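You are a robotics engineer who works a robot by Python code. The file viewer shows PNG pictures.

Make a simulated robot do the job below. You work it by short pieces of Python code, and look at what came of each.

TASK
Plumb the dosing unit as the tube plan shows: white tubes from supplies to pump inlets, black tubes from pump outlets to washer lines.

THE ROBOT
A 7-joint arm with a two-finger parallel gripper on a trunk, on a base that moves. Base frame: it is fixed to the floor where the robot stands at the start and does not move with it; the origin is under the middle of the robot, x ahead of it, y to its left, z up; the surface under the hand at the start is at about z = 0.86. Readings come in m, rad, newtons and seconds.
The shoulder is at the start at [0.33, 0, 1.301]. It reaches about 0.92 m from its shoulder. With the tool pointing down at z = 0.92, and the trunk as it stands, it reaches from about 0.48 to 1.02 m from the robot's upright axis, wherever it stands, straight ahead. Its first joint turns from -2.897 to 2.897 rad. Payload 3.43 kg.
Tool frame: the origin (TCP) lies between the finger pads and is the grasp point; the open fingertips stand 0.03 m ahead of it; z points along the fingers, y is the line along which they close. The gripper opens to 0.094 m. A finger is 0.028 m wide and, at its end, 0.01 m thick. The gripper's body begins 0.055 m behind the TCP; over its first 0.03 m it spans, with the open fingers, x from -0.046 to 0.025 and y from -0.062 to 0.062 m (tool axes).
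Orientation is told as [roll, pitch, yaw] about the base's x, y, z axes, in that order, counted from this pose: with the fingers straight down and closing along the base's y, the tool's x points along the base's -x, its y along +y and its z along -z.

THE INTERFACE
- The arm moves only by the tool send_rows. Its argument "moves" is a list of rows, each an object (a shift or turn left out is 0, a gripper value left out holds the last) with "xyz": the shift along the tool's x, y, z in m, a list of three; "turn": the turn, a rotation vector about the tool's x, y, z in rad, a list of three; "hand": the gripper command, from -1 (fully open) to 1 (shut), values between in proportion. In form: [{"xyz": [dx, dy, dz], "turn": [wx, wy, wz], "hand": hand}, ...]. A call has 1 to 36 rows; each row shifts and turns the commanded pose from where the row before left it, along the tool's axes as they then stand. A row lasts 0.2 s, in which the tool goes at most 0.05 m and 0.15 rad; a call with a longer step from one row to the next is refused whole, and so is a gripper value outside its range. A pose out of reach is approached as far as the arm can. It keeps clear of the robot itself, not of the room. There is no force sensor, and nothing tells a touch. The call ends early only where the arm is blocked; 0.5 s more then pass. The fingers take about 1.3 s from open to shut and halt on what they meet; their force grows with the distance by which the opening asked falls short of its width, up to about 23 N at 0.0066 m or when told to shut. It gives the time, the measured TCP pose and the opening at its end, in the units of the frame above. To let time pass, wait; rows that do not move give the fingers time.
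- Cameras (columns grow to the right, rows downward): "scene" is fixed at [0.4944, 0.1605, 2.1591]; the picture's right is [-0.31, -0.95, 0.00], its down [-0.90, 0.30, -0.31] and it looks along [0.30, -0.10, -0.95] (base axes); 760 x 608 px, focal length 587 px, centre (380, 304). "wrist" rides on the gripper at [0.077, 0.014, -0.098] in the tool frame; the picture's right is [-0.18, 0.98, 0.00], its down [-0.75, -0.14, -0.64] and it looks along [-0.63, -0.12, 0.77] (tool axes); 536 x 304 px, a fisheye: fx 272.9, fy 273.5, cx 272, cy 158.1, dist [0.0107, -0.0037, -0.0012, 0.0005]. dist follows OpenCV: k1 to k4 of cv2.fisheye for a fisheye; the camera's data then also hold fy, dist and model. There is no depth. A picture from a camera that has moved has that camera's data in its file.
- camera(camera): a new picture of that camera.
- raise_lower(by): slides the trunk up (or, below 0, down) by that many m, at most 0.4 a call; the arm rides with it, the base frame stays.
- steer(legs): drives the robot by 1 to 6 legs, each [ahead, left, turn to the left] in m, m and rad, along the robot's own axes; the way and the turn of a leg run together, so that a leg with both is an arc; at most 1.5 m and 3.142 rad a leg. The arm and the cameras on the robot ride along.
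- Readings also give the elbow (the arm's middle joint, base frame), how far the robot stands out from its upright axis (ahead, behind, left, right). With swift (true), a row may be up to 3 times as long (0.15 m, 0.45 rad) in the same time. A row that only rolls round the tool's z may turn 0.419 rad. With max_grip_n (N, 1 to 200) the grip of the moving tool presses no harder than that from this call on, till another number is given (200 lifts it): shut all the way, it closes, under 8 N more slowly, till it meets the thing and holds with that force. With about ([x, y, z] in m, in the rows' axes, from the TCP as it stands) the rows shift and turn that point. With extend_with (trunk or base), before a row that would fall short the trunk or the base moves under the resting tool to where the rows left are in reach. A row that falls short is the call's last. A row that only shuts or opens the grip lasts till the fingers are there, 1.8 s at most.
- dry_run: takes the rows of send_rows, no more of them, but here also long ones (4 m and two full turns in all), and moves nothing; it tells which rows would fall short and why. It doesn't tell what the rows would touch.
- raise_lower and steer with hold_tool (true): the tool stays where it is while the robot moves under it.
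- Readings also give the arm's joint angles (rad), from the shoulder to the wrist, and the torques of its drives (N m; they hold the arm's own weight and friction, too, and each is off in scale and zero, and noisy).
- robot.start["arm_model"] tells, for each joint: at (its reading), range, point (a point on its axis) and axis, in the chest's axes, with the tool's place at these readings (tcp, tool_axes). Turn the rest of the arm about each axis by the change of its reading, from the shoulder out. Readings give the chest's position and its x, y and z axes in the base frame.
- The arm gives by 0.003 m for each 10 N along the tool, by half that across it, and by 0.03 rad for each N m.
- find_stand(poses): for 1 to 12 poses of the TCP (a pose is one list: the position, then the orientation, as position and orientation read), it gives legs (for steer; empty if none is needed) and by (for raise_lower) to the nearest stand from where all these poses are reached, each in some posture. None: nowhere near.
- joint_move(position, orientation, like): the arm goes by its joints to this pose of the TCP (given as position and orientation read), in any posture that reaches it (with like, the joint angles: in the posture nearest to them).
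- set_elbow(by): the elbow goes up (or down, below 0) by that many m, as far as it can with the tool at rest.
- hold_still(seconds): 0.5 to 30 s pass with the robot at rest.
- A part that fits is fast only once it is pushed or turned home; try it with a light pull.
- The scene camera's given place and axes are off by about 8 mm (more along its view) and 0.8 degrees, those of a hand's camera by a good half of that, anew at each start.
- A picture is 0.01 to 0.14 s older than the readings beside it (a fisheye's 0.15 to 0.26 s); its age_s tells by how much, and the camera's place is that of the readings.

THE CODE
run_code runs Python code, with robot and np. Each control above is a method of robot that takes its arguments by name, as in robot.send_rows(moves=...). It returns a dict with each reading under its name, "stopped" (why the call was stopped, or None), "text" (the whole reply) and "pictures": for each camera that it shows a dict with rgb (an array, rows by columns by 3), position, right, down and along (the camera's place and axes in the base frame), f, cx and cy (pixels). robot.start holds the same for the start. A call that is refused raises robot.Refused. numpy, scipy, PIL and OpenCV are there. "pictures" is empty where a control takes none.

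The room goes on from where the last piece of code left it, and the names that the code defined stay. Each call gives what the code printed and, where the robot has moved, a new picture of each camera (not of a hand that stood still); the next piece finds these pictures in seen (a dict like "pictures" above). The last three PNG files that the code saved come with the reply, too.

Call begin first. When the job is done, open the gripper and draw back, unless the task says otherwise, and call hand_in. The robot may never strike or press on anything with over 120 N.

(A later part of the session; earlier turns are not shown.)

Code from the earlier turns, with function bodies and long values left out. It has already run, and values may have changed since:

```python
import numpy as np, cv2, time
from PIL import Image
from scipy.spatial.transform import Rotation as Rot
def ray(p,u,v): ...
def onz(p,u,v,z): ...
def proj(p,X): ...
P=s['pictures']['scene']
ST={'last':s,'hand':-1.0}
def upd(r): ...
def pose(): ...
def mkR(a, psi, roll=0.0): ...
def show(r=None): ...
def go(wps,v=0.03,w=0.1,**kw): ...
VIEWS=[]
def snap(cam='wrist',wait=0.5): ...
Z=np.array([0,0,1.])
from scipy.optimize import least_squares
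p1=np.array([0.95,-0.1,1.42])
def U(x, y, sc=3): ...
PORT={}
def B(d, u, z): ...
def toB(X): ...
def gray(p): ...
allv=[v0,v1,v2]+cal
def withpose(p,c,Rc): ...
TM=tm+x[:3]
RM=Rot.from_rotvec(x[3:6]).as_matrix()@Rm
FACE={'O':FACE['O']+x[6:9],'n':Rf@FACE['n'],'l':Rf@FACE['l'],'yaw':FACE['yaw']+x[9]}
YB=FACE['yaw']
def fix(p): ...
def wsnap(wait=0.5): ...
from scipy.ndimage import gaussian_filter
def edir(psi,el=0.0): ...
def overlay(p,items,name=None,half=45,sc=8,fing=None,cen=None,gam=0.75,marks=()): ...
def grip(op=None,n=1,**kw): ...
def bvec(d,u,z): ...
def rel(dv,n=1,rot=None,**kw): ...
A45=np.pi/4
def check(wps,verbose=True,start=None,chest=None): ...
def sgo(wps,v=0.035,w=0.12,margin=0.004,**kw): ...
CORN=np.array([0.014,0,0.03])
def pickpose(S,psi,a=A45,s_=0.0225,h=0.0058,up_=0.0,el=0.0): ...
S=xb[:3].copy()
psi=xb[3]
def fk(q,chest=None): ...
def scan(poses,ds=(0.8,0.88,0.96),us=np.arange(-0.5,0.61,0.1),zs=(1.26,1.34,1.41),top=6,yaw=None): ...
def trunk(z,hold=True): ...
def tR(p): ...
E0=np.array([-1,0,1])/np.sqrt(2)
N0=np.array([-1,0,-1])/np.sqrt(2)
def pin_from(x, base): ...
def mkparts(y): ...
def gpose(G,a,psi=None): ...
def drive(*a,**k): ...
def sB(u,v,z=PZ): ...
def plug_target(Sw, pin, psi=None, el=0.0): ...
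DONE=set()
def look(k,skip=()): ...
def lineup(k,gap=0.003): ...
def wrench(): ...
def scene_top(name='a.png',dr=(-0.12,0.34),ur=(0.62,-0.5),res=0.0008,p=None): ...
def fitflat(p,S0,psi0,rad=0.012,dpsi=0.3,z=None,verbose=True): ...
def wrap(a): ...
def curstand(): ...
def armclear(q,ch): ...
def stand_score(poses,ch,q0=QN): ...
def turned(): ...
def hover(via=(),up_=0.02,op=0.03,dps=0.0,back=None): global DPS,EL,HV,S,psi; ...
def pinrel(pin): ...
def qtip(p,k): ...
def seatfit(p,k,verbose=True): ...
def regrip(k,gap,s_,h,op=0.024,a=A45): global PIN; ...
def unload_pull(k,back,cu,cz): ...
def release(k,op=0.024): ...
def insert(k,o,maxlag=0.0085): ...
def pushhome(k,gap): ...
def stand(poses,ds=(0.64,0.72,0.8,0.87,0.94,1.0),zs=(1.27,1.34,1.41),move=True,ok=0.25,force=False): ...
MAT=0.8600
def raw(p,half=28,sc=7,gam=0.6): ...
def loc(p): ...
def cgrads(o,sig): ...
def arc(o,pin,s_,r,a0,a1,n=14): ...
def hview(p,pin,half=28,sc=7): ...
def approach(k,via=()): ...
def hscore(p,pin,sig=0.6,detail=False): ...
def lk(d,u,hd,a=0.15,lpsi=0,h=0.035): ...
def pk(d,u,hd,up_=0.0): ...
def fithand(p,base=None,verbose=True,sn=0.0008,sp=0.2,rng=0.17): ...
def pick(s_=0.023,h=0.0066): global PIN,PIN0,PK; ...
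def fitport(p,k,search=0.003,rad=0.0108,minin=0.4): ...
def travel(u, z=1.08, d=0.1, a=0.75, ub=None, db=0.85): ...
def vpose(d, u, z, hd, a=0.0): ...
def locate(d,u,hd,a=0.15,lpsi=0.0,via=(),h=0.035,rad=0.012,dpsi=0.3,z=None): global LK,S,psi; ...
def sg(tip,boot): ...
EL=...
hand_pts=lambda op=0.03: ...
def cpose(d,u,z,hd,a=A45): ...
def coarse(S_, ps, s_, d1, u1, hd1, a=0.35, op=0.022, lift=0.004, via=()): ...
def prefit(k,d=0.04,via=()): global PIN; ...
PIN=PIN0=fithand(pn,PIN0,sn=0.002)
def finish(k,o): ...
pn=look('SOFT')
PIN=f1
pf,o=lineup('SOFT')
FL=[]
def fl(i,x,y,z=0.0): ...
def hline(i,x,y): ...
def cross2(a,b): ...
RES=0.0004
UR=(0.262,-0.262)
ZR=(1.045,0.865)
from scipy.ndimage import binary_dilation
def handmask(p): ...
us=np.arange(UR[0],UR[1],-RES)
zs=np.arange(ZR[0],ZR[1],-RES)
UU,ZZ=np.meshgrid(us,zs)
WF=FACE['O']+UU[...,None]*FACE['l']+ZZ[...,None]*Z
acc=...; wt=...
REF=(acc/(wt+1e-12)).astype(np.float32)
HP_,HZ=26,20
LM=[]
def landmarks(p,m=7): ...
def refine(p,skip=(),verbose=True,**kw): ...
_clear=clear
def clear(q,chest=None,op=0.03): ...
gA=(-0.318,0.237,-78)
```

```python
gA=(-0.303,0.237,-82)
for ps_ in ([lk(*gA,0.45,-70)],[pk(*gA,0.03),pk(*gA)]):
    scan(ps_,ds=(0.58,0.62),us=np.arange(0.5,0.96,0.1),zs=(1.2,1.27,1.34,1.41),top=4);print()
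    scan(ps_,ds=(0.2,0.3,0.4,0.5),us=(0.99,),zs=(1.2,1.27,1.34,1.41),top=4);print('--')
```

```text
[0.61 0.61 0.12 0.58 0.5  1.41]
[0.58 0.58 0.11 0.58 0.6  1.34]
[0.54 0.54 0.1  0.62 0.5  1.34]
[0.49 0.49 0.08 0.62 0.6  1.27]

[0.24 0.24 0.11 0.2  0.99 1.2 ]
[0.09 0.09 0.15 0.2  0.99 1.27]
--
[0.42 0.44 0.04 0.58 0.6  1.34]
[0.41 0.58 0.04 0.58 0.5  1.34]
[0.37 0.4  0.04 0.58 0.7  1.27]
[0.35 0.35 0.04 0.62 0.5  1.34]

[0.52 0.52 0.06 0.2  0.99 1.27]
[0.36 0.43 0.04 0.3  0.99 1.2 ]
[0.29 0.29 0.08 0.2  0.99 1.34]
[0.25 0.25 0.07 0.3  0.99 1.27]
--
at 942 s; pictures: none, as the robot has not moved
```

```python
drive(0.85,0.68,hold=False)
drive(0.6,0.62,hold=False);show()
sgo([gpose(B(-0.28,0.42,1.06),0.55,YB-0.8)])
trunk(1.33);show()
WHITE=False
locate(*gA,a=0.45,lpsi=-70,rad=0.015);show()
```

```text
base [ 0.2095  0.9842 -0.206 ] in B [0.8489 0.6817] rel yaw -0.006 chest [0.5187 0.6813 1.4077] out [0.876, 0.45, 0.321, 0.396] None
base [ 0.4413  0.8764 -0.211 ] in B [0.6003 0.6222] rel yaw -0.011 chest [0.2689 0.6207 1.408 ] out [0.876, 0.45, 0.307, 0.396] None
t 946.5 pos [1.2403, 0.5661, 1.1758] ori [0.003, -0.597, -0.4] open 0.0237 stop None 
  q [1.279, 1.157, -1.613, 2.217, 0.686, -1.492, 1.063] elbow [0.8304, 0.4756, 1.2557] tau [-1.41, 15.92, 9.03, 4.42, -1.27, 0.16, 0.16]
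check: {'table': (244, 'fing'), 'box': (91, 'elbow'), 'pump': (103, 'elbow'), 'plan': (705, 'elbow'), 'wall': (807, 'arm')} err 0.0000 q [ 1.13  1.04 -1.64  1.87  0.49 -1.63  1.49]
t 950.1 pos [1.2602, 0.5066, 1.0878] ori [0.001, -0.552, -1.002] open 0.0237 stop None 
  q [1.1, 1.119, -1.508, 1.95, 0.604, -1.759, 1.468] elbow [0.8886, 0.4955, 1.1707] tau [-1.29, 18.14, 9.0, 4.17, -1.28, 0.01, 0.14]
check: {'table': (85, 'fing'), 'box': (44, 'fore'), 'pump': (66, 'elbow'), 'plan': (635, 'fing'), 'wall': (824, 'arm')} err 0.0000 q [ 1.01  1.02 -1.47  1.18  0.58 -1.39  1.46]
plug at [-291.5  242.5  867.2] heading rel -67.6 deg score 3.03
t 953.3 pos [1.2477, 0.3352, 0.9259] ori [0.001, -0.452, -1.422] open 0.0237 stop None 
  q [1.016, 1.03, -1.484, 1.187, 0.585, -1.381, 1.47] elbow [0.9068, 0.5202, 1.1469] tau [-1.45, 22.79, 7.41, 4.8, -1.18, -0.12, 0.13]
at 953 s; pictures: scene, wrist, a.png
```

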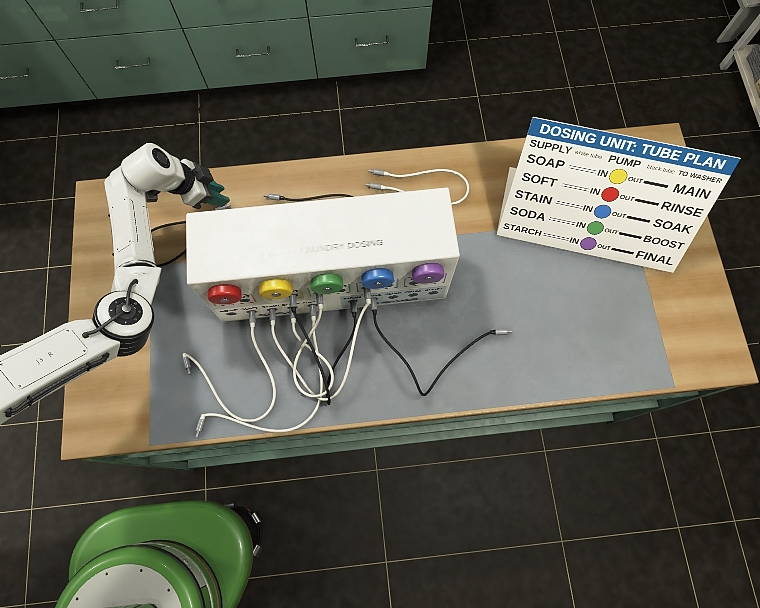

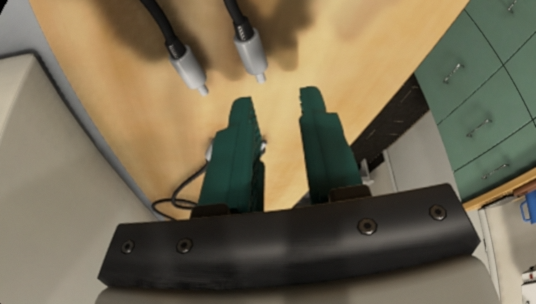

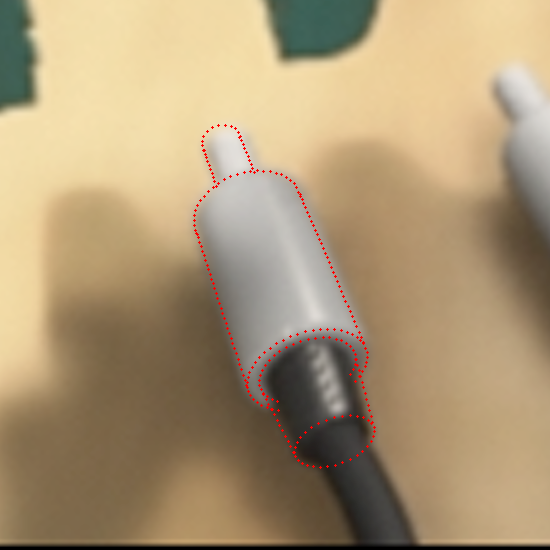

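```python
PZ=0.8675
hover(back=bvec(0.0,0,0.012))
if abs(S[2]-PZ)<0.0012:
    pick()
    p,R=pose()
    sgo([(p+bvec(0.0,0,0.02),R),gpose(B(-0.27,0.36,0.98),A45,YB-0.9),gpose(B(-0.2,0.42,1.12),0.95,YB-0.6)],v=0.02,w=0.08);show()
```

```text
check: {'table': (50, 'cam'), 'box': (46, 'fore'), 'pump': (75, 'elbow'), 'plan': (637, 'fing'), 'wall': (902, 'arm')} err 0.0000 q [ 1.12  0.92 -1.67  1.35  0.14 -1.38  1.68]
joint fit: shift [0.3 1.3 1.8] z 868.9 dpsi -0.2 el 0.1 lat -0.0 score 6.01
at 956 s; pictures: scene, wrist, a.png
```

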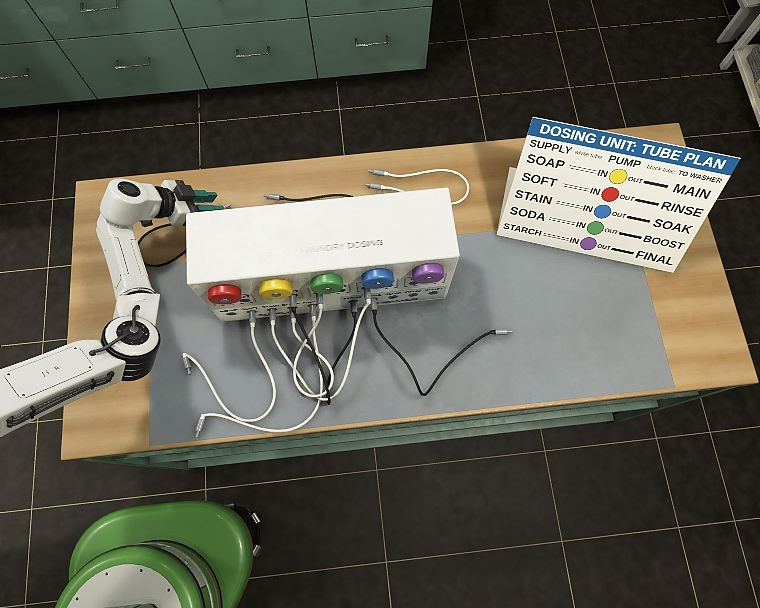

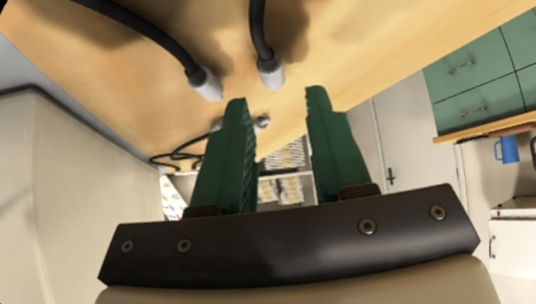

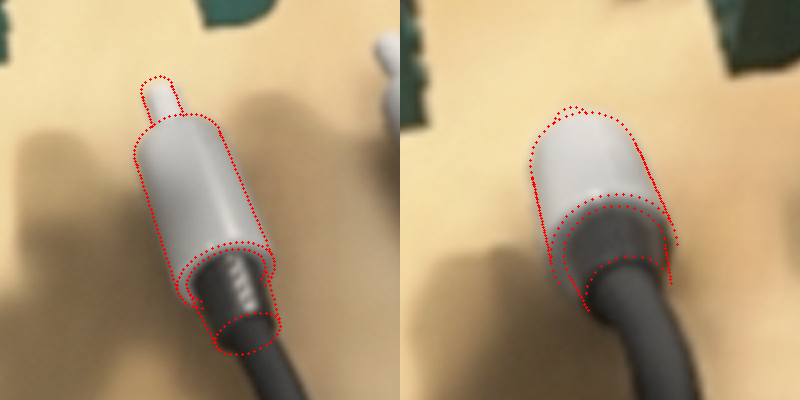

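```python
S=S+bvec(-0.00015,-0.0006,-0.0009)
pick()
p,R=pose()
sgo([(p+bvec(0.0,0,0.02),R),gpose(B(-0.27,0.36,0.98),A45,YB-0.9),gpose(B(-0.22,0.43,1.12),0.95,YB-0.6)],v=0.02,w=0.08);show()
```

```text
corner err mm: along 1.0 side -0.2 up -1.0
opening 0.0124 | shoulder ahead of corner 24.1, axis above corner 5.8 mm, pitch 0.1
in hand: dy -0.21 dn 0.49 mm dpitch 0.1 dyaw 0.4 deg, scores [5.4 5.  3.6 5.3] | shoulder ahead of corner 24.1, axis above corner 6.3 mm, pitch 0.2
check: {'table': (51, 'cam'), 'box': (62, 'body'), 'pump': (85, 'elbow'), 'plan': (648, 'fing'), 'wall': (777, 'arm')} err 0.0000 q [ 1.34  1.1  -1.74  2.34  0.15 -1.71  1.41]
t 965.2 pos [1.1958, 0.5372, 1.1451] ori [-0.003, -0.947, -0.796] open 0.0124 stop None 
  q [1.344, 1.114, -1.74, 2.351, 0.166, -1.707, 1.415] elbow [0.8087, 0.4807, 1.1646] tau [-1.14, 14.63, 8.73, 4.98, -1.22, 0.07, 0.07]
at 966 s; pictures: scene, wrist
```

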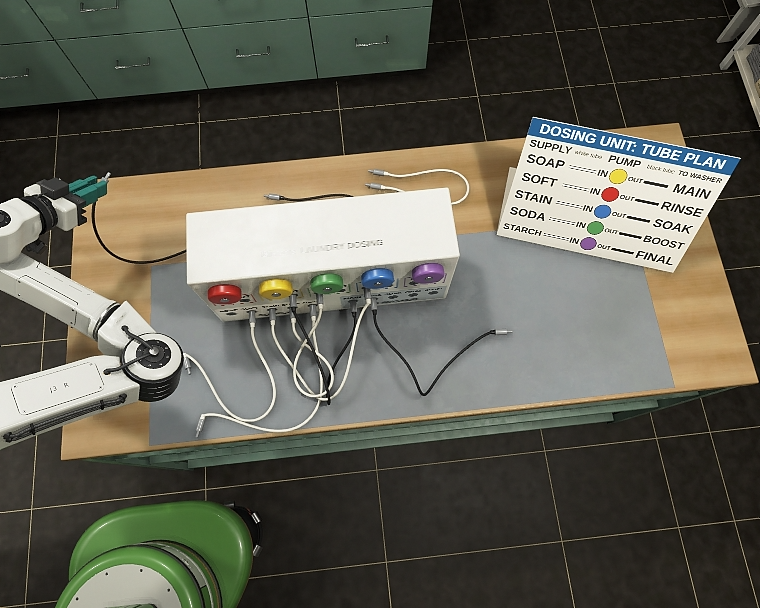

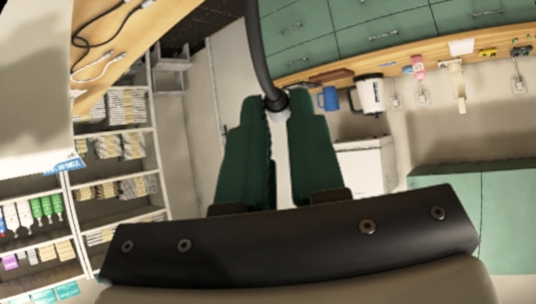

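```python
trunk(1.41,hold=False)
drive(0.74,0.78)
sgo([gpose(B(-0.18,0.45,1.40),1.4,YB-0.5),gpose(B(-0.1,0.44,1.56),1.8,YB-0.45)],v=0.015,w=0.06);show()
drive(0.85,0.82)
upd(robot.set_elbow(by=-0.15));show()
sgo([gpose(B(0.09,0.43,1.58),1.85,YB-0.5)],v=0.015,w=0.06);show()
```

```text
base [ 0.3371  1.0606 -0.208 ] in B [0.7391 0.782 ] rel yaw -0.008 chest [0.4094 0.7786 1.4087] out [0.985, 0.45, 0.327, 0.397] None
check: {'table': (353, 'cam'), 'box': (181, 'fing'), 'pump': (262, 'body'), 'plan': (811, 'fing'), 'wall': (751, 'arm')} err 0.0000 q [ 1.53  1.34 -1.26  2.15 -0.06 -0.98  1.27]
t 979.3 pos [1.0702, 0.5756, 1.5643] ori [-3.13, -1.342, 2.48] open 0.0124 stop None 
  q [1.52, 1.33, -1.255, 2.15, -0.056, -0.981, 1.246] elbow [0.6372, 0.6296, 1.3306] tau [-1.89, 18.92, 9.78, 1.78, -0.67, 0.3, 0.12]
base [ 0.2385  1.117  -0.209 ] in B [0.8469 0.8176] rel yaw -0.009 chest [0.5185 0.8173 1.4087] out [0.966, 0.45, 0.306, 0.416] None
t 984.9 pos [1.0714, 0.5754, 1.5629] ori [-3.13, -1.344, 2.48] open 0.0128 stop None 
  q [0.71, 0.977, -0.349, 1.745, 0.002, -0.887, 0.293] elbow [0.7702, 0.8013, 1.229] tau [-0.99, 23.9, 2.42, 6.35, -0.43, 1.04, 0.15]
check: {'table': (270, 'elbow'), 'box': (370, 'fore'), 'pump': (387, 'fore'), 'plan': (920, 'fing'), 'wall': (702, 'arm')} err 0.0000 q [ 0.96  0.86 -0.29  2.28  0.21 -1.21  0.22]
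t 988.2 pos [0.8826, 0.604, 1.5842] ori [-3.126, -1.291, 2.432] open 0.0128 stop None 
  q [0.956, 0.859, -0.29, 2.278, 0.213, -1.213, 0.211] elbow [0.6914, 0.7745, 1.1936] tau [-1.4, 19.31, 1.61, 3.33, -0.12, 1.06, 0.1]
at 989 s; pictures: scene, wrist
```

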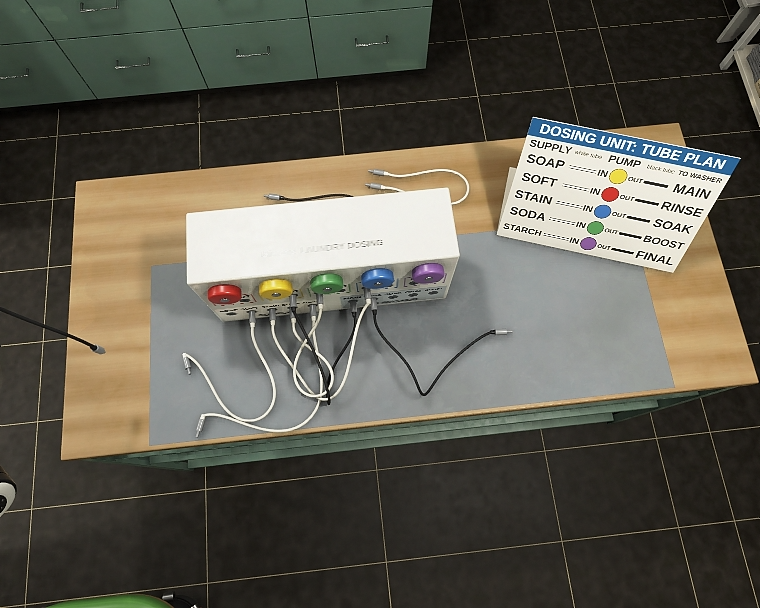

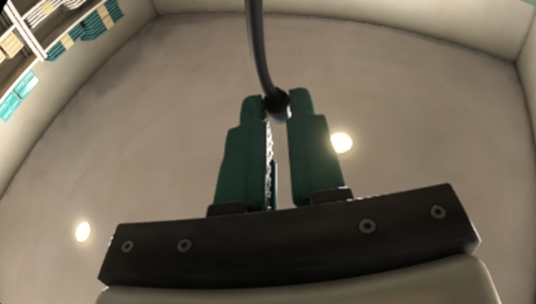

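```python
drive(0.84,0.2,hold=False);drive(0.82,-0.40,hold=False);upd(robot.hold_still(seconds=6));print(toB(pose()[0]))
sgo([gpose(B(0.09,-0.78,1.40),1.6,YB-0.5),gpose(B(0.09,-0.78,1.33),1.4,YB-0.4),gpose(B(0.09,-0.70,1.26),1.15,YB-0.3)],v=0.01,w=0.06)
s1=snap('scene',0)
sgo([gpose(B(0.06,-0.62,1.14),0.9,YB-0.1),gpose(B(0.05,-0.56,1.0),A45)],v=0.02,w=0.08)
Image.fromarray(s1['rgb'][200:500,400:]).save('a.png')
```

```text
base [ 0.1227  0.5224 -0.209 ] in B [0.842  0.2118] rel yaw -0.009 chest [0.5112 0.2117 1.4107] out [0.775, 0.45, 0.341, 0.401] None
base [ 0.0228 -0.096  -0.211 ] in B [ 0.8167 -0.4141] rel yaw -0.011 chest [ 0.4896 -0.4133  1.4096] out [0.775, 0.45, 0.336, 0.4] None
[ 0.0836 -0.7876  1.5835]
check: {'table': (178, 'elbow'), 'box': (399, 'fore'), 'pump': (403, 'fore'), 'plan': (167, 'fing'), 'wall': (1837, 'arm')} err 0.0000 q [ 1.05  0.3  -0.46  2.55  0.34 -1.64  0.02]
check: {'table': (163, 'cam'), 'box': (250, 'body'), 'pump': (265, 'fore'), 'plan': (102, 'fing'), 'wall': (1710, 'arm')} err 0.0000 q [ 0.88 -0.08 -0.58  2.21  0.19 -1.39 -0.29]
at 1019 s; pictures: scene, wrist, a.png
```

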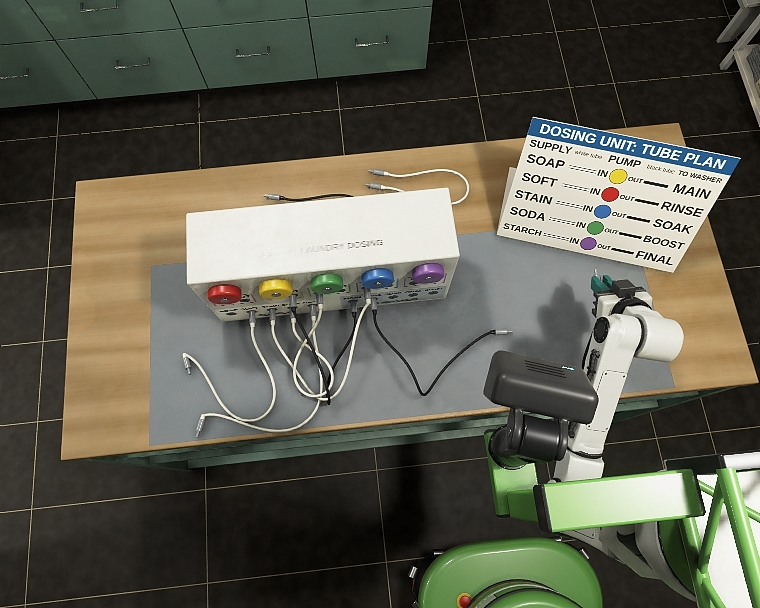

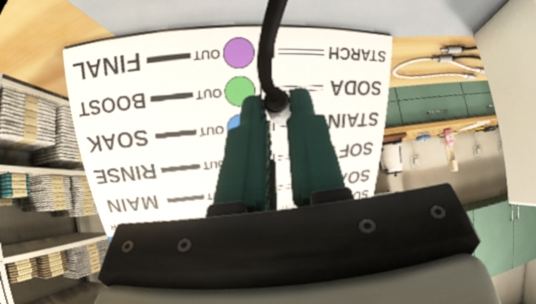

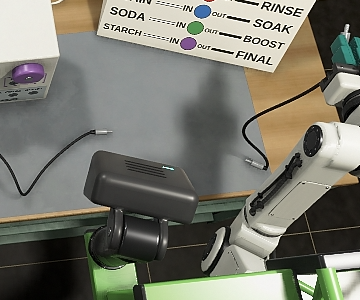

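```python
sgo([gpose(B(0.02,-0.52,0.96),A45,YB+0.3)],v=0.02,w=0.08)
drive(0.82,-0.2)
scene_top(ur=(-0.1,-0.95));
```

```text
check: {'table': (123, 'cam'), 'box': (219, 'body'), 'pump': (239, 'body'), 'plan': (90, 'fing'), 'wall': (1715, 'arm')} err 0.0000 q [ 0.81 -0.03 -0.53  2.06  0.4  -1.37 -0.54]
base [ 0.0596  0.1169 -0.21  ] in B [ 0.8231 -0.1981] rel yaw -0.010 chest [ 0.493  -0.2019  1.4096] out [0.828, 0.45, 0.345, 0.417] None
at 1025 s; pictures: scene, wrist, a.png
```

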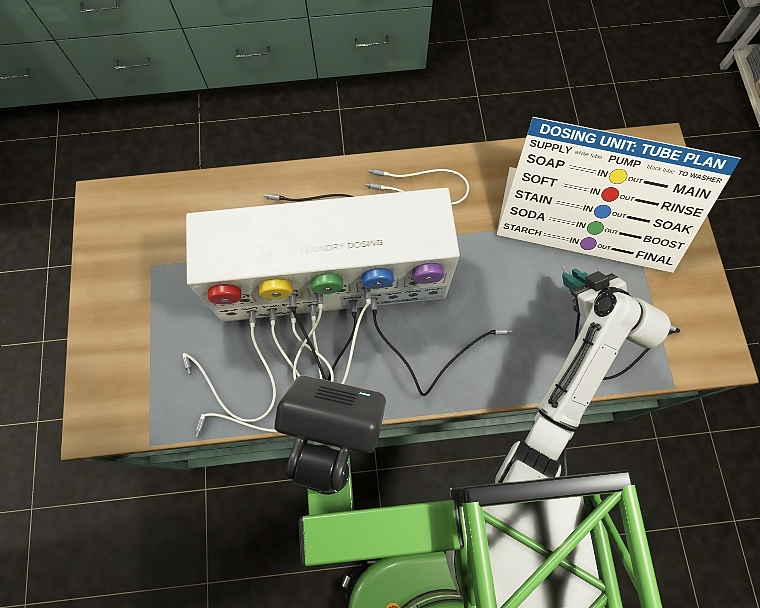

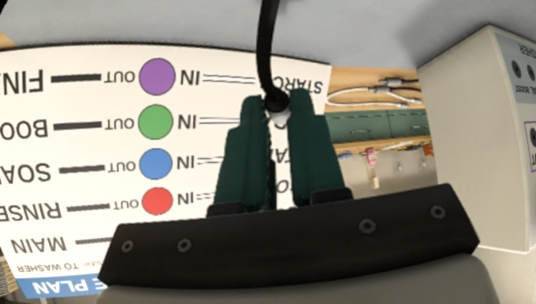

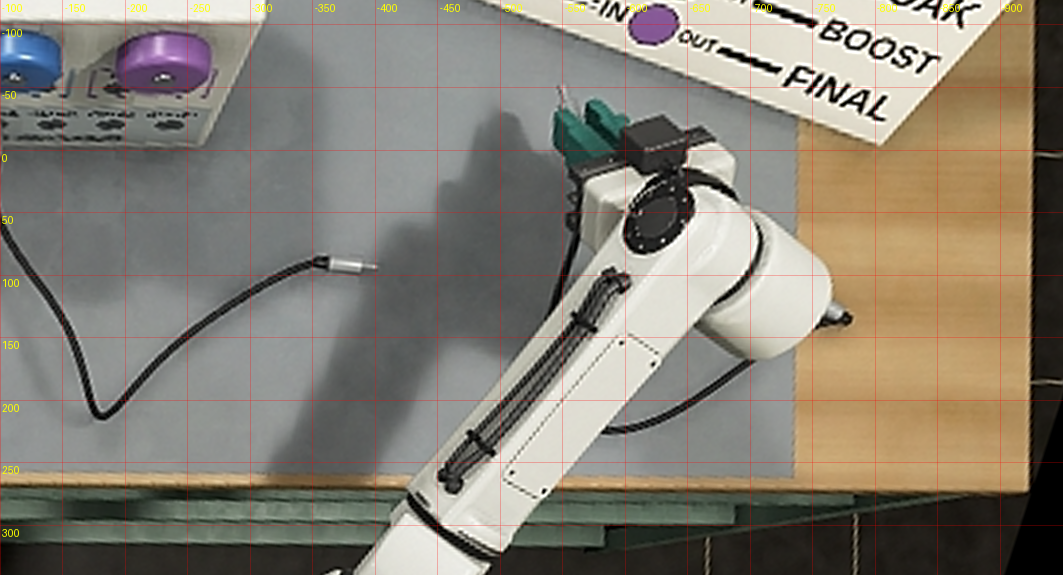

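```python
def setdown(d,u,hd):
    ps=YB+np.radians(hd);R=mkR(A45,ps);C=B(d,u,MAT+0.0012)-0.023*edir(ps)
    sgo([(C+0.02*Z-R@CORN,R),(C-R@CORN,R)],v=0.012);grip(0.018);grip(0.028);sgo([(C+0.05*Z-R@CORN,R)],v=0.012);upd(robot.hold_still(seconds=1))
setdown(-0.02,-0.54,15)
g=sg((513,332),(496,332))
stand([lk(*g,0.2,-30),pk(g[0],g[1],-82,0.03),pk(g[0],g[1],-82)])
locate(*g,a=0.2,lpsi=-30,via=[gpose(B(0.08,-0.45,0.96),0.5,YB-0.1)])
hover(dps=10,back=bvec(0.01,0,0.012))
```

```text
check: {'table': (30, 'cam'), 'box': (225, 'body'), 'pump': (247, 'body'), 'plan': (65, 'fing'), 'wall': (1641, 'arm')} err 0.0000 q [ 1.03  0.39 -0.43  1.31  0.79 -1.18 -0.98]
check: {'table': (56, 'cam'), 'box': (237, 'body'), 'pump': (259, 'fore'), 'plan': (64, 'fing'), 'wall': (1652, 'arm')} err 0.0000 q [ 1.04  0.39 -0.42  1.46  0.76 -1.3  -0.89]
guess [ 0.095 -0.393] -97
stand ok 0.28 0.032
check: {'table': (85, 'fing'), 'box': (59, 'fore'), 'pump': (51, 'fore'), 'plan': (83, 'fing'), 'wall': (1552, 'arm')} err 0.0000 q [ 0.78  0.13 -0.59  1.81  0.01 -1.73  0.33]
plug at [  93.3 -384.5  867.5] heading rel -93.8 deg score 3.14
check: {'table': (51, 'cam'), 'box': (40, 'body'), 'pump': (30, 'wrist'), 'plan': (193, 'motor'), 'wall': (1498, 'arm')} err 0.0000 q [ 0.57  0.05 -0.72  1.56 -0.75 -1.61  1.58]
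joint fit: shift [0.4 0.2 0.9] z 868.3 dpsi -0.0 el 0.5 lat -0.4 score 5.88
at 1038 s; pictures: scene, wrist, a.png
```

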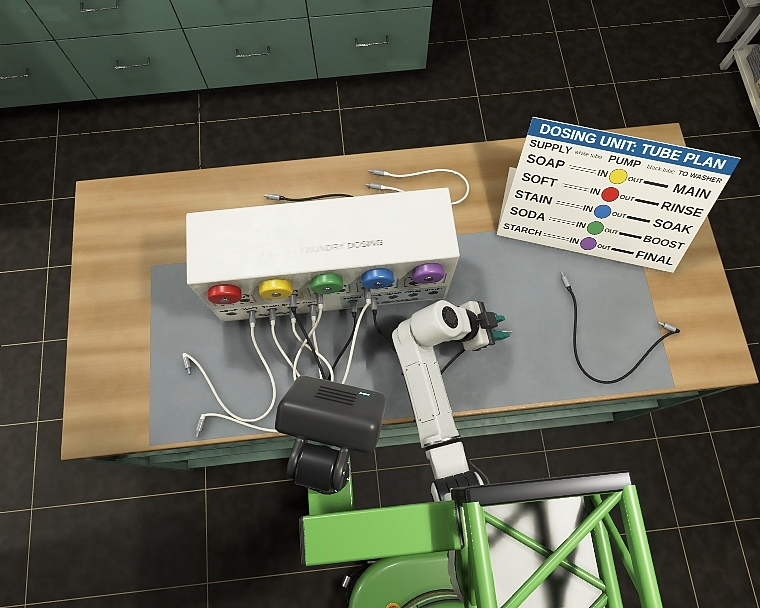

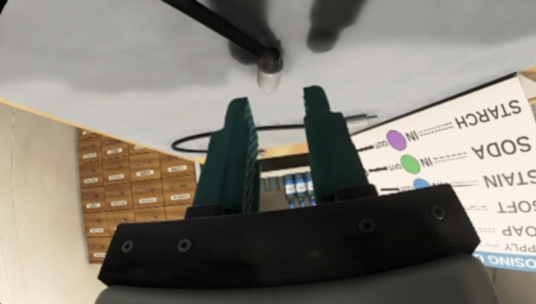

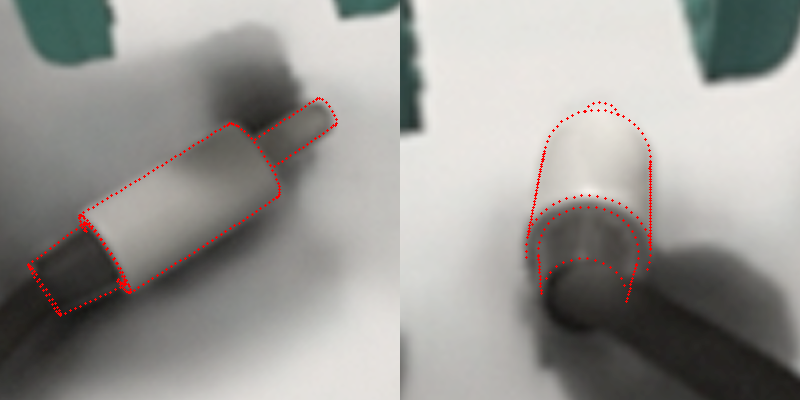

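```python
pick()
p,R=pose()
sgo([(p+bvec(0.0,0,0.02),R),gpose(B(0.13,-0.33,0.97),A45,YB-0.8),gpose(B(0.11,-0.2,1.05),A45)],v=0.02,w=0.08)
p1=wsnap();PIN=fithand(p1,PIN0)
drive(0.85,0.0)
sgo([gpose(B(0.10,-0.06,1.08),A45),gpose(B(0.09,0.08,1.07),A45),gpose(B(0.085,0.15,1.03),A45)],v=0.015,w=0.08)
p2=wsnap();PIN=fithand(p2,PIN0);Image.fromarray(np.hstack([hview(PK,PIN0),hview(p1,PIN),hview(p2,PIN)])).save('b.png')
```

```text
corner err mm: along 0.3 side 0.6 up 2.3
Traceback (most recent call last):
  File "code107", line 2, in <module>
    pick()
    ~~~~^^
  File "code69", line 21, in pick
    if err[2]>0.002: raise RuntimeError('finger rests on something')
                     ^^^^^^^^^^^^^^^^^^^^^^^^^^^^^^^^^^^^^^^^^^^^^^^
RuntimeError: finger rests on something
at 1040 s; pictures: scene, wrist
```

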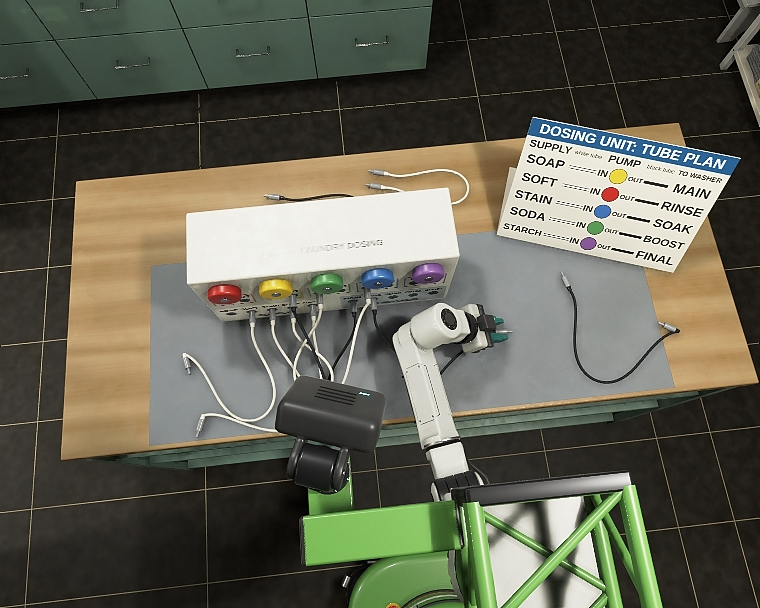

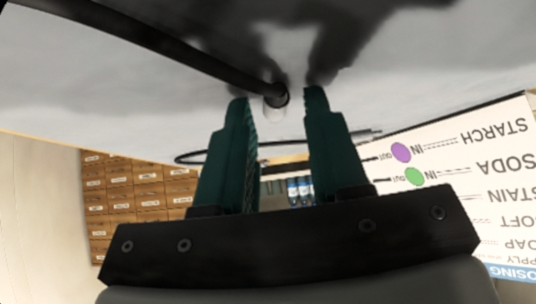

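```python
def cz_(p): t,R=tR(p);return '%.1f/%.1f'%((p['tcp']+p['R']@CORN)[2]*1e3,(t+R@CORN)[2]*1e3)
print([cz_(p) for p in VIEWS[-3:]],ST['last']['joint torques'])
J,t0=wrench()
for i in range(2):
    rel(bvec(0,0,-0.0012));p=refine(wsnap(),verbose=False);J,t=wrench();print(cz_(p),len(p['det']),np.linalg.lstsq(J,t-t0,rcond=None)[0])
Image.fromarray(np.hstack([overlay(p,[(S,edir(psi))],half=45,sc=5) for p in VIEWS[-3:]])).save('a.png')
```

```text
['882.9/882.9', '864.3/864.3', '863.9/863.9'] [-1.6, 9.82, 0.41, 8.94, -1.29, -0.19, 0.13]
861.5/861.5 0 [-0.3663 -0.0362 -0.0817]
860.7/860.7 0 [-0.0939 -0.1225 -0.0698]
at 1042 s; pictures: scene, wrist, a.png
```

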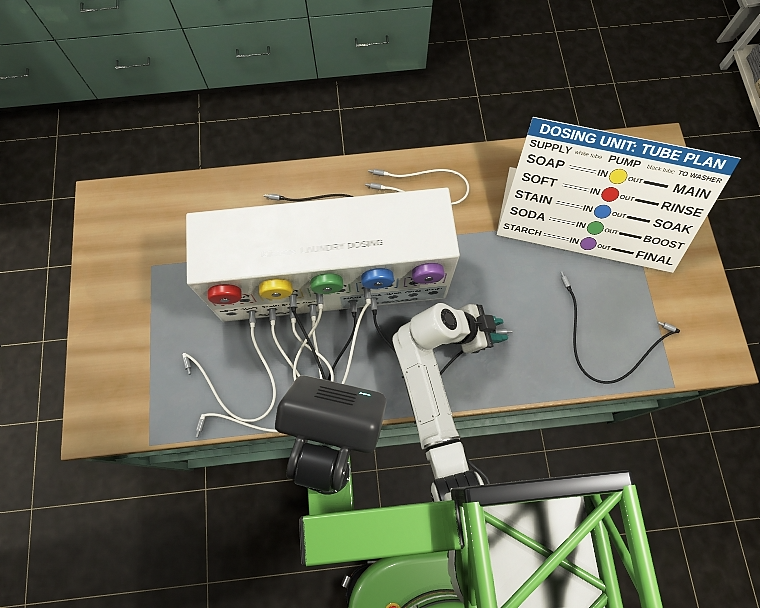

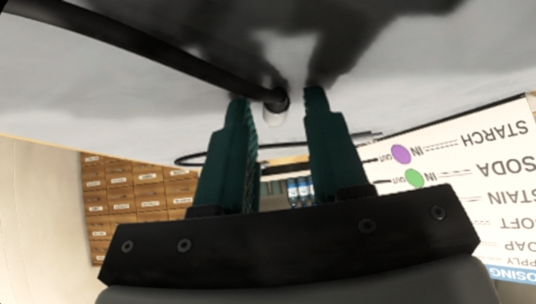

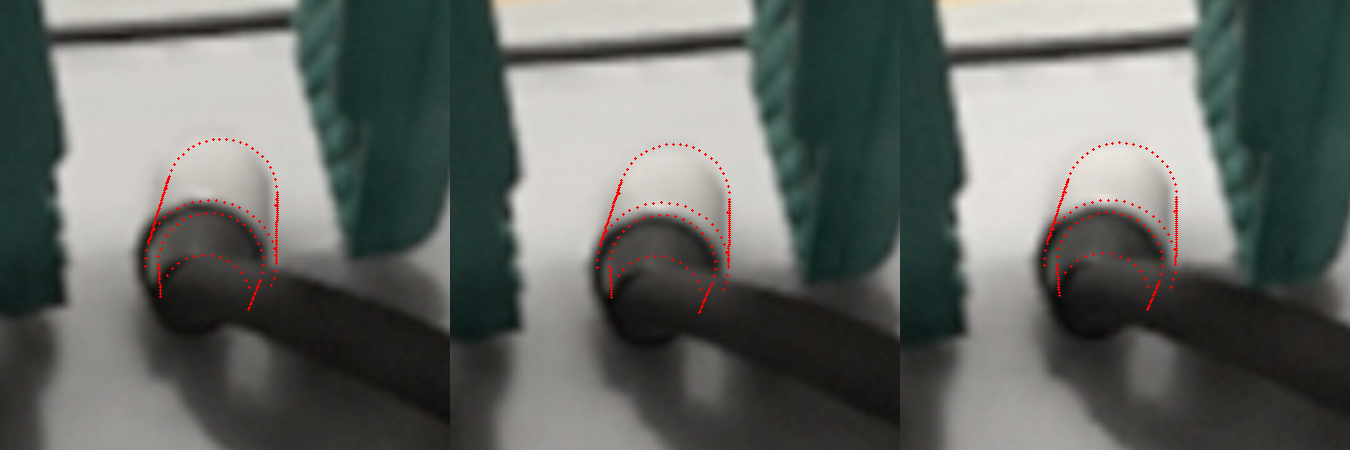

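```python
def closeon(pb,Sg,ps,el):
    global PIN,PK,PIN0
    t,R=tR(pb);PIN={'S':R.T@(Sg-t),'e':R.T@edir(ps,el)};PIN['S'][1]=0.0005;PIN['e'][1]=0
    grip(None,n=2);PK=wsnap();print('opening',PK['open'],'|',pinrel(PIN))
    PIN=fithand(PK,sn=0.0015,sp=0.02,rng=0.0);PIN0=PIN
    if not 0.0105<PK['open']<0.0135: raise RuntimeError('odd opening')
def pick(s_=0.023,h=0.0068):
    el=EL if abs(EL)>0.05 else 0.0
    Sg,ps=turned()
    if el==0: Sg=Sg-Z*0.015*np.sin(EL)
    pp,Rp=pickpose(Sg,ps,s_=s_,h=h,el=el);cz=(pp+Rp@CORN)[2]
    if cz<MAT+0.0006: pp=pp+Z*(MAT+0.0006-cz)
    go([(pp+0.004*Z,Rp)],v=0.01,w=0.05)
    for i in range(4):
        pb=refine(wsnap(),verbose=False);t,R=tR(pb);err=(t+R@CORN)-(pp+Rp@CORN)
        if np.linalg.norm(err)<0.0011 or i==3: break
        rel(-err*(1 if i==0 else 0.7))
    print('corner err mm: along %.1f side %.1f up %.1f'%(err@edir(ps)*1e3,err@np.cross(Z,edir(ps))*1e3,err[2]*1e3),'tries',i)
    if err[2]>0.002: raise RuntimeError('finger rests on something')
    closeon(pb,Sg,ps,el)
closeon(VIEWS[-1],*turned(),0.0)
p,R=pose()
sgo([(p+bvec(0.0,0,0.02),R),gpose(B(0.13,-0.33,0.97),A45,YB-0.8),gpose(B(0.11,-0.2,1.05),A45)],v=0.02,w=0.08)
p1=wsnap();PIN=fithand(p1,PIN0)
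drive(0.85,0.0)
sgo([gpose(B(0.10,-0.06,1.08),A45),gpose(B(0.09,0.08,1.07),A45),gpose(B(0.085,0.15,1.03),A45)],v=0.015,w=0.08)
p2=wsnap();PIN=fithand(p2,PIN0);Image.fromarray(np.hstack([hview(PK,PIN0),hview(p1,PIN),hview(p2,PIN)])).save('b.png')
```

```text
opening 0.0126 | shoulder ahead of corner 22.3, axis above corner 7.7 mm, pitch -0.0
in hand: dy 0.24 dn 0.06 mm dpitch 0.1 dyaw 0.5 deg, scores [1.9 5.9 1.3 5.4] | shoulder ahead of corner 22.3, axis above corner 7.7 mm, pitch 0.1
check: {'table': (49, 'cam'), 'box': (41, 'body'), 'pump': (32, 'wrist'), 'plan': (203, 'body'), 'wall': (1451, 'arm')} err 0.0000 q [ 0.34 -0.27 -0.54  2.47 -0.22 -1.45  0.06]
in hand: dy -0.60 dn 0.13 mm dpitch 1.9 dyaw 0.5 deg, scores [6.1 1.6 0.3 4.9] | shoulder ahead of corner 22.6, axis above corner 7.8 mm, pitch 2.0
base [ 0.0724  0.3128 -0.205 ] in B [ 0.8496 -0.0036] rel yaw -0.005 chest [ 0.5186 -0.007   1.4103] out [0.763, 0.45, 0.318, 0.328] None
check: {'table': (193, 'cam'), 'box': (65, 'fing'), 'pump': (39, 'fing'), 'plan': (306, 'fing'), 'wall': (1159, 'arm')} err 0.0000 q [ 0.11 -0.03 -0.79  2.14 -0.48 -1.46  0.56]
in hand: dy 0.46 dn -1.26 mm dpitch 9.1 dyaw -0.3 deg, scores [ 5.5 -0.8  4.4  8.2] | shoulder ahead of corner 23.3, axis above corner 5.9 mm, pitch 9.1
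at 1060 s; pictures: scene, wrist, b.png
```

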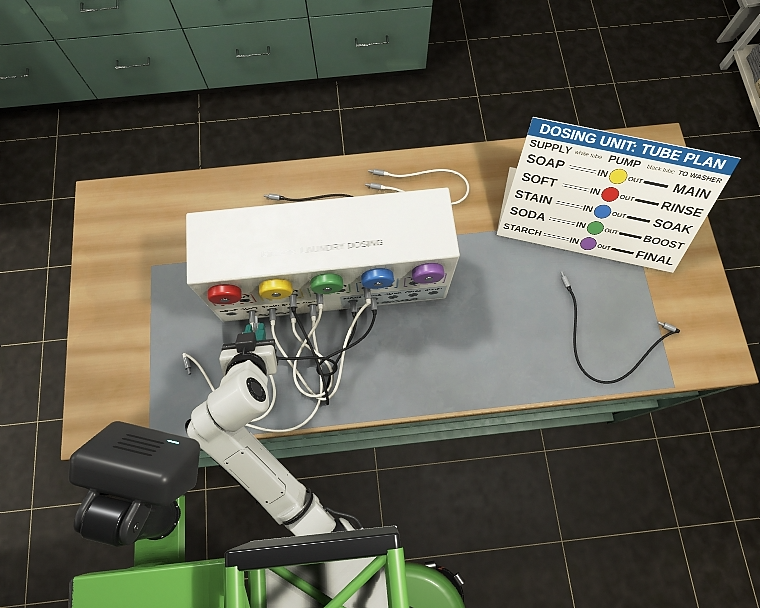

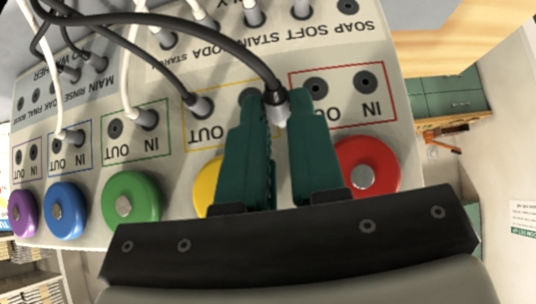

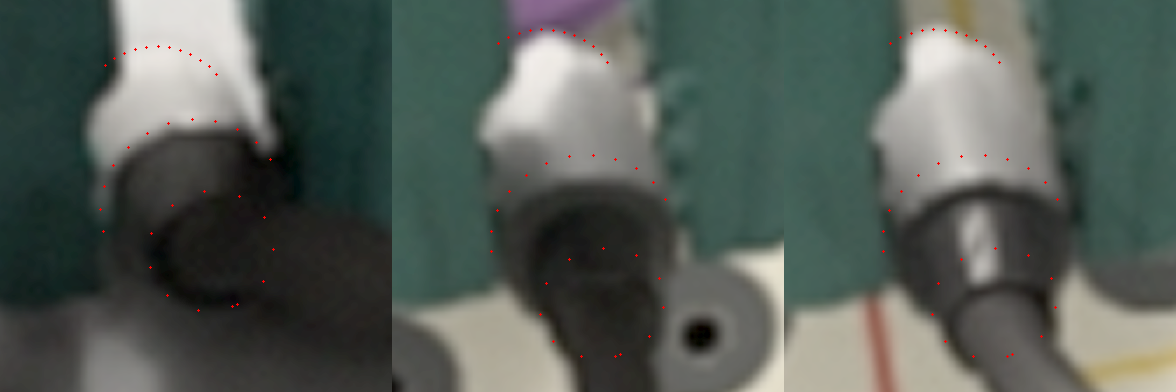

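```python
def hview(p,pin,half=30,sc=7):
    o=loc(p);cen=proj(o,CORN+0.008*E0+0.005*N0)[0];im=np.ascontiguousarray(overlay(o,[],cen=cen,half=half,sc=sc,gam=0.65)[::-1,::-1]);u0,v0=int(cen[0])-half,int(cen[1])-half
    for a in ((0,0.0066,-0.3,1.3),(-0.026,0.0066,-1.4,1.4),(-0.036,0.0042,-3.1,3.1),(0.014,0.0025,-1.5,1.5)):
        for u,v in arc(o,pin,*a,n=12 if a[1]>0.003 else 5)[0]: cv2.circle(im,(int(round((u-u0+0.5)*sc)),int(round((v-v0+0.5)*sc))),1,(255,0,0) if a[1]>0.003 else (0,0,255),-1)
    return np.ascontiguousarray(im[::-1,::-1])
sgo([gpose(B(0.07,0.2,1.0),0.7)],v=0.015);p3=look('rO')
base2=pin_from([0,-0.003,0.15,0],PIN0)
fs=[fithand(p,base2,sn=0.003,rng=0.075) for p in (p1,p2,p3)]
Image.fromarray(np.hstack([hview(p,f) for p,f in zip((p1,p2,p3),fs)])).save('b.png')
```

```text
check: {'table': (176, 'cam'), 'box': (49, 'fing'), 'pump': (35, 'fing'), 'plan': (569, 'body'), 'wall': (1110, 'arm')} err 0.0000 q [ 0.    0.1  -0.81  1.96 -0.42 -1.52  0.73]
in hand: dy 0.04 dn 0.57 mm dpitch 2.1 dyaw -0.4 deg, scores [6.  4.5 3.2 7.5] | shoulder ahead of corner 23.2, axis above corner 4.7 mm, pitch 10.6
in hand: dy 0.21 dn 0.83 mm dpitch 3.3 dyaw -0.1 deg, scores [5.5 4.3 4.1 7.8] | shoulder ahead of corner 23.4, axis above corner 4.9 mm, pitch 11.8
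in hand: dy -0.07 dn 0.39 mm dpitch 1.5 dyaw -0.8 deg, scores [4.6 4.3 3.  8.3] | shoulder ahead of corner 23.2, axis above corner 4.6 mm, pitch 10.0
at 1063 s; pictures: scene, wrist, b.png
```

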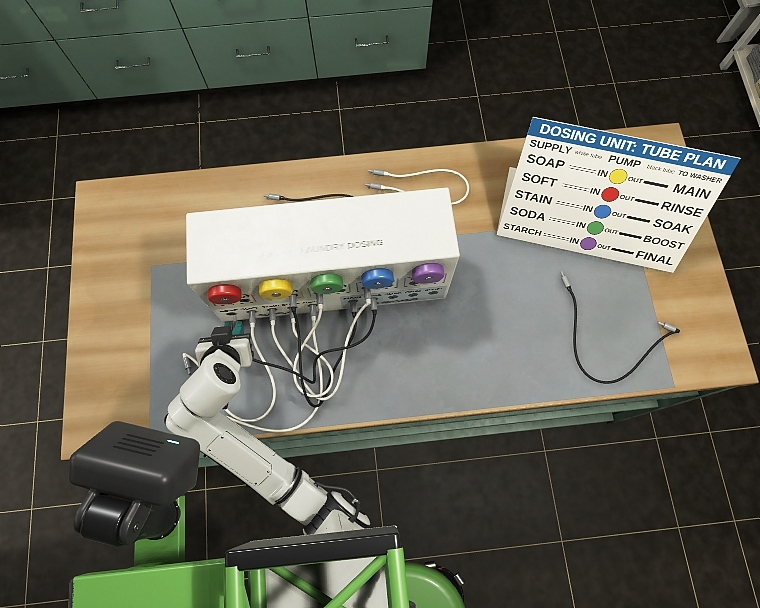

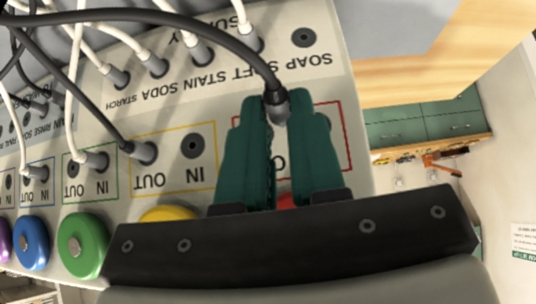

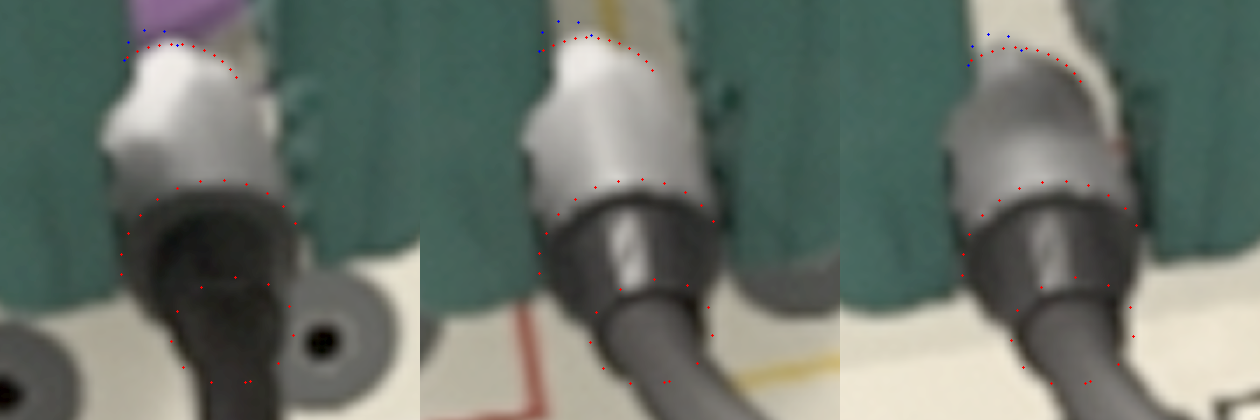

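```python
PIN=PIN0=pin_from([0,-0.0002,-0.01,0],fs[2]);print(pinrel(PIN))
def partial(k,o,depth=0.0085):
    J,t0=wrench();cmd=o[0];hist=[];cz=0
    for i in range(10):
        st=cmd+0.0025 if i==0 else 0.002;dz=-0.6*o[2] if o[0]<-0.005 else 0
        rel(bvec(-st,0,dz),n=max(1,int(round(st/0.0025))));cmd-=st;cz+=dz
        p=look(k);o=qtip(p,k);J,t=wrench();F=np.linalg.lstsq(J,t-t0,rcond=None)[0]@FACE['n'];lag=o[0]-cmd
        hist.append('%.1f/%.1f(%.0fN)'%(-cmd*1e3,-o[0]*1e3,F))
        if o[0]>-0.0035 and lag>0.004: print(' '.join(hist),'stuck');rel(bvec(0.004-cmd,0,-cz),n=3);return False
        if o[0]<-depth or lag>0.0045: break
    print(k,' '.join(hist));rel(bvec(lag,0,-cz),n=2);return True
pf,o=lineup('rO');Image.fromarray(hview(pf,PIN)).save('b.png')
check([plug_target(B(0.005,*PORT['rO']),PIN)])
if partial('rO',o):
    grip(0.024);p=look('rO');t,R=tR(p)
    go([(t+bvec(0.012,0,0.014),R),gpose(B(0.06,0.178,1.04),A45)],v=0.008)
    p=refine(wsnap(),verbose=False);g=seatfit(p,'rO');overlay(p,[(B(g,*PORT['rO']),FACE['n'])],half=35,sc=6,name='a.png')
```

```text
shoulder ahead of corner 23.1, axis above corner 4.4 mm, pitch 9.4
check: {'table': (171, 'fore'), 'box': (24, 'fing'), 'pump': (17, 'fing2'), 'plan': (559, 'body'), 'wall': (1132, 'arm')} err 0.0000 q [ 0.03  0.17 -0.75  1.94 -0.29 -1.58  0.66]
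  rO tip gap 9.8 du -0.09 dz 0.39 mm; axis yaw 0.1 pitch -0.1 deg; finger gap 24.1
  rO tip gap 3.1 du 0.36 dz -0.59 mm; axis yaw 0.1 pitch -0.1 deg; finger gap 17.3
  rO tip gap 2.9 du 0.42 dz -0.00 mm; axis yaw 0.1 pitch -0.1 deg; finger gap 17.2
  ports used 24 corr [ 0.1 -0.4 -0.1  0.2  0.7 -0.7]
check: {'table': (168, 'fore'), 'box': (5, 'fing'), 'pump': (5, 'motor'), 'plan': (552, 'body'), 'wall': (1132, 'arm')} err 0.0000 q [ 0.02  0.21 -0.74  1.89 -0.25 -1.57  0.67]
rO 2.5/1.5(4N) 4.5/2.7(6N) 6.5/4.6(4N) 8.5/5.5(7N) 10.5/6.4(10N) 12.5/7.1(14N)
rO shoulder 7.0 mm from the face, yaw -0.2 pitch 0.8 score 4.11
at 1078 s; pictures: scene, wrist, b.png, a.png
```

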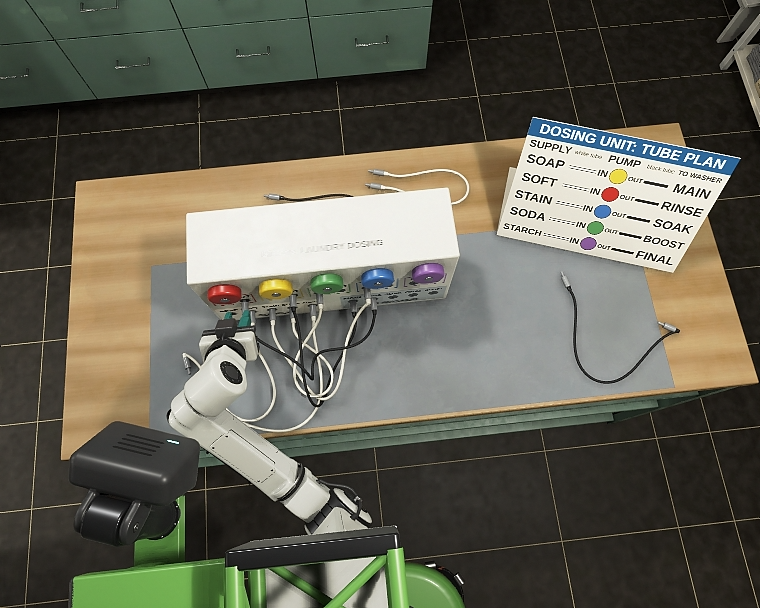

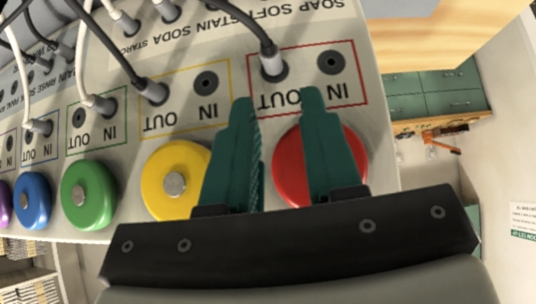

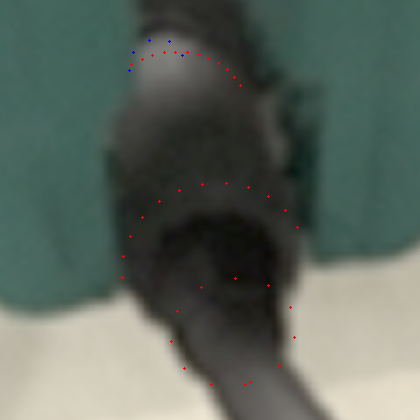

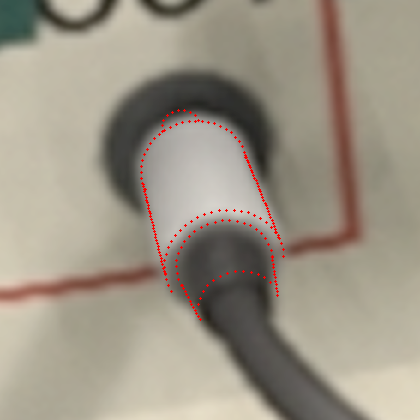

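```python
def pushhome(k,gap):
    p0=regrip(k,max(gap,0),0.0245,0.012);o=qtip(p0,k);d0=o[0];J,t0=wrench();cmd=o[0];cz=0;z0=o[2];hist=[]
    for i in range(14):
        st=0.002 if i<2 else 0.0013;dz=-0.7*(o[2]-z0);rel(bvec(-st,0,dz));cmd-=st;cz+=dz
        p=look(k);o=qtip(p,k);J,t=wrench();F=np.linalg.lstsq(J,t-t0,rcond=None)[0]@FACE['n']
        t_,R_=tR(p);fin=toB(t_+R_@np.array([-0.014,0,0.03]))[0]
        hist.append('%.1f/%.1f(%.0fN)'%(-cmd*1e3,-o[0]*1e3,F))
        if o[0]-cmd>(0.0075 if d0-o[0]>gap-0.002 else 0.009) or fin<0.001: break
    print(k,'push home:',' '.join(hist),'| went %.1f mm, finger gap %.1f'%((d0-o[0])*1e3,fin*1e3))
    unload_pull(k,o[0]-cmd,0,cz);return release(k)
pushhome('rO',g)
```

```text
check: {'table': (155, 'cam'), 'box': (11, 'fing'), 'pump': (15, 'fing'), 'plan': (559, 'body'), 'wall': (1132, 'arm')} err 0.0000 q [ 0.09  0.1  -0.81  1.89 -0.43 -1.35  0.69]
opening 0.0126 shoulder ahead of corner 24.8, axis above corner 11.6 mm, pitch 0.2
rO push home: 9.3/7.3(6N) 11.3/7.4(11N) 12.6/7.5(15N) 13.9/7.9(16N) 15.2/8.5(19N) 16.5/10.7(14N) 17.8/12.3(14N) 19.1/12.4(15N) 20.4/12.9(19N) 21.7/13.5(20N) | went 6.2 mm, finger gap 5.3
unloaded depth 13.4, pulled depth 13.4, pull 3 N
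rO shoulder 0.8 mm from the face, yaw -0.3 pitch 0.6 score 4.18
at 1100 s; pictures: scene, wrist, a.png
```

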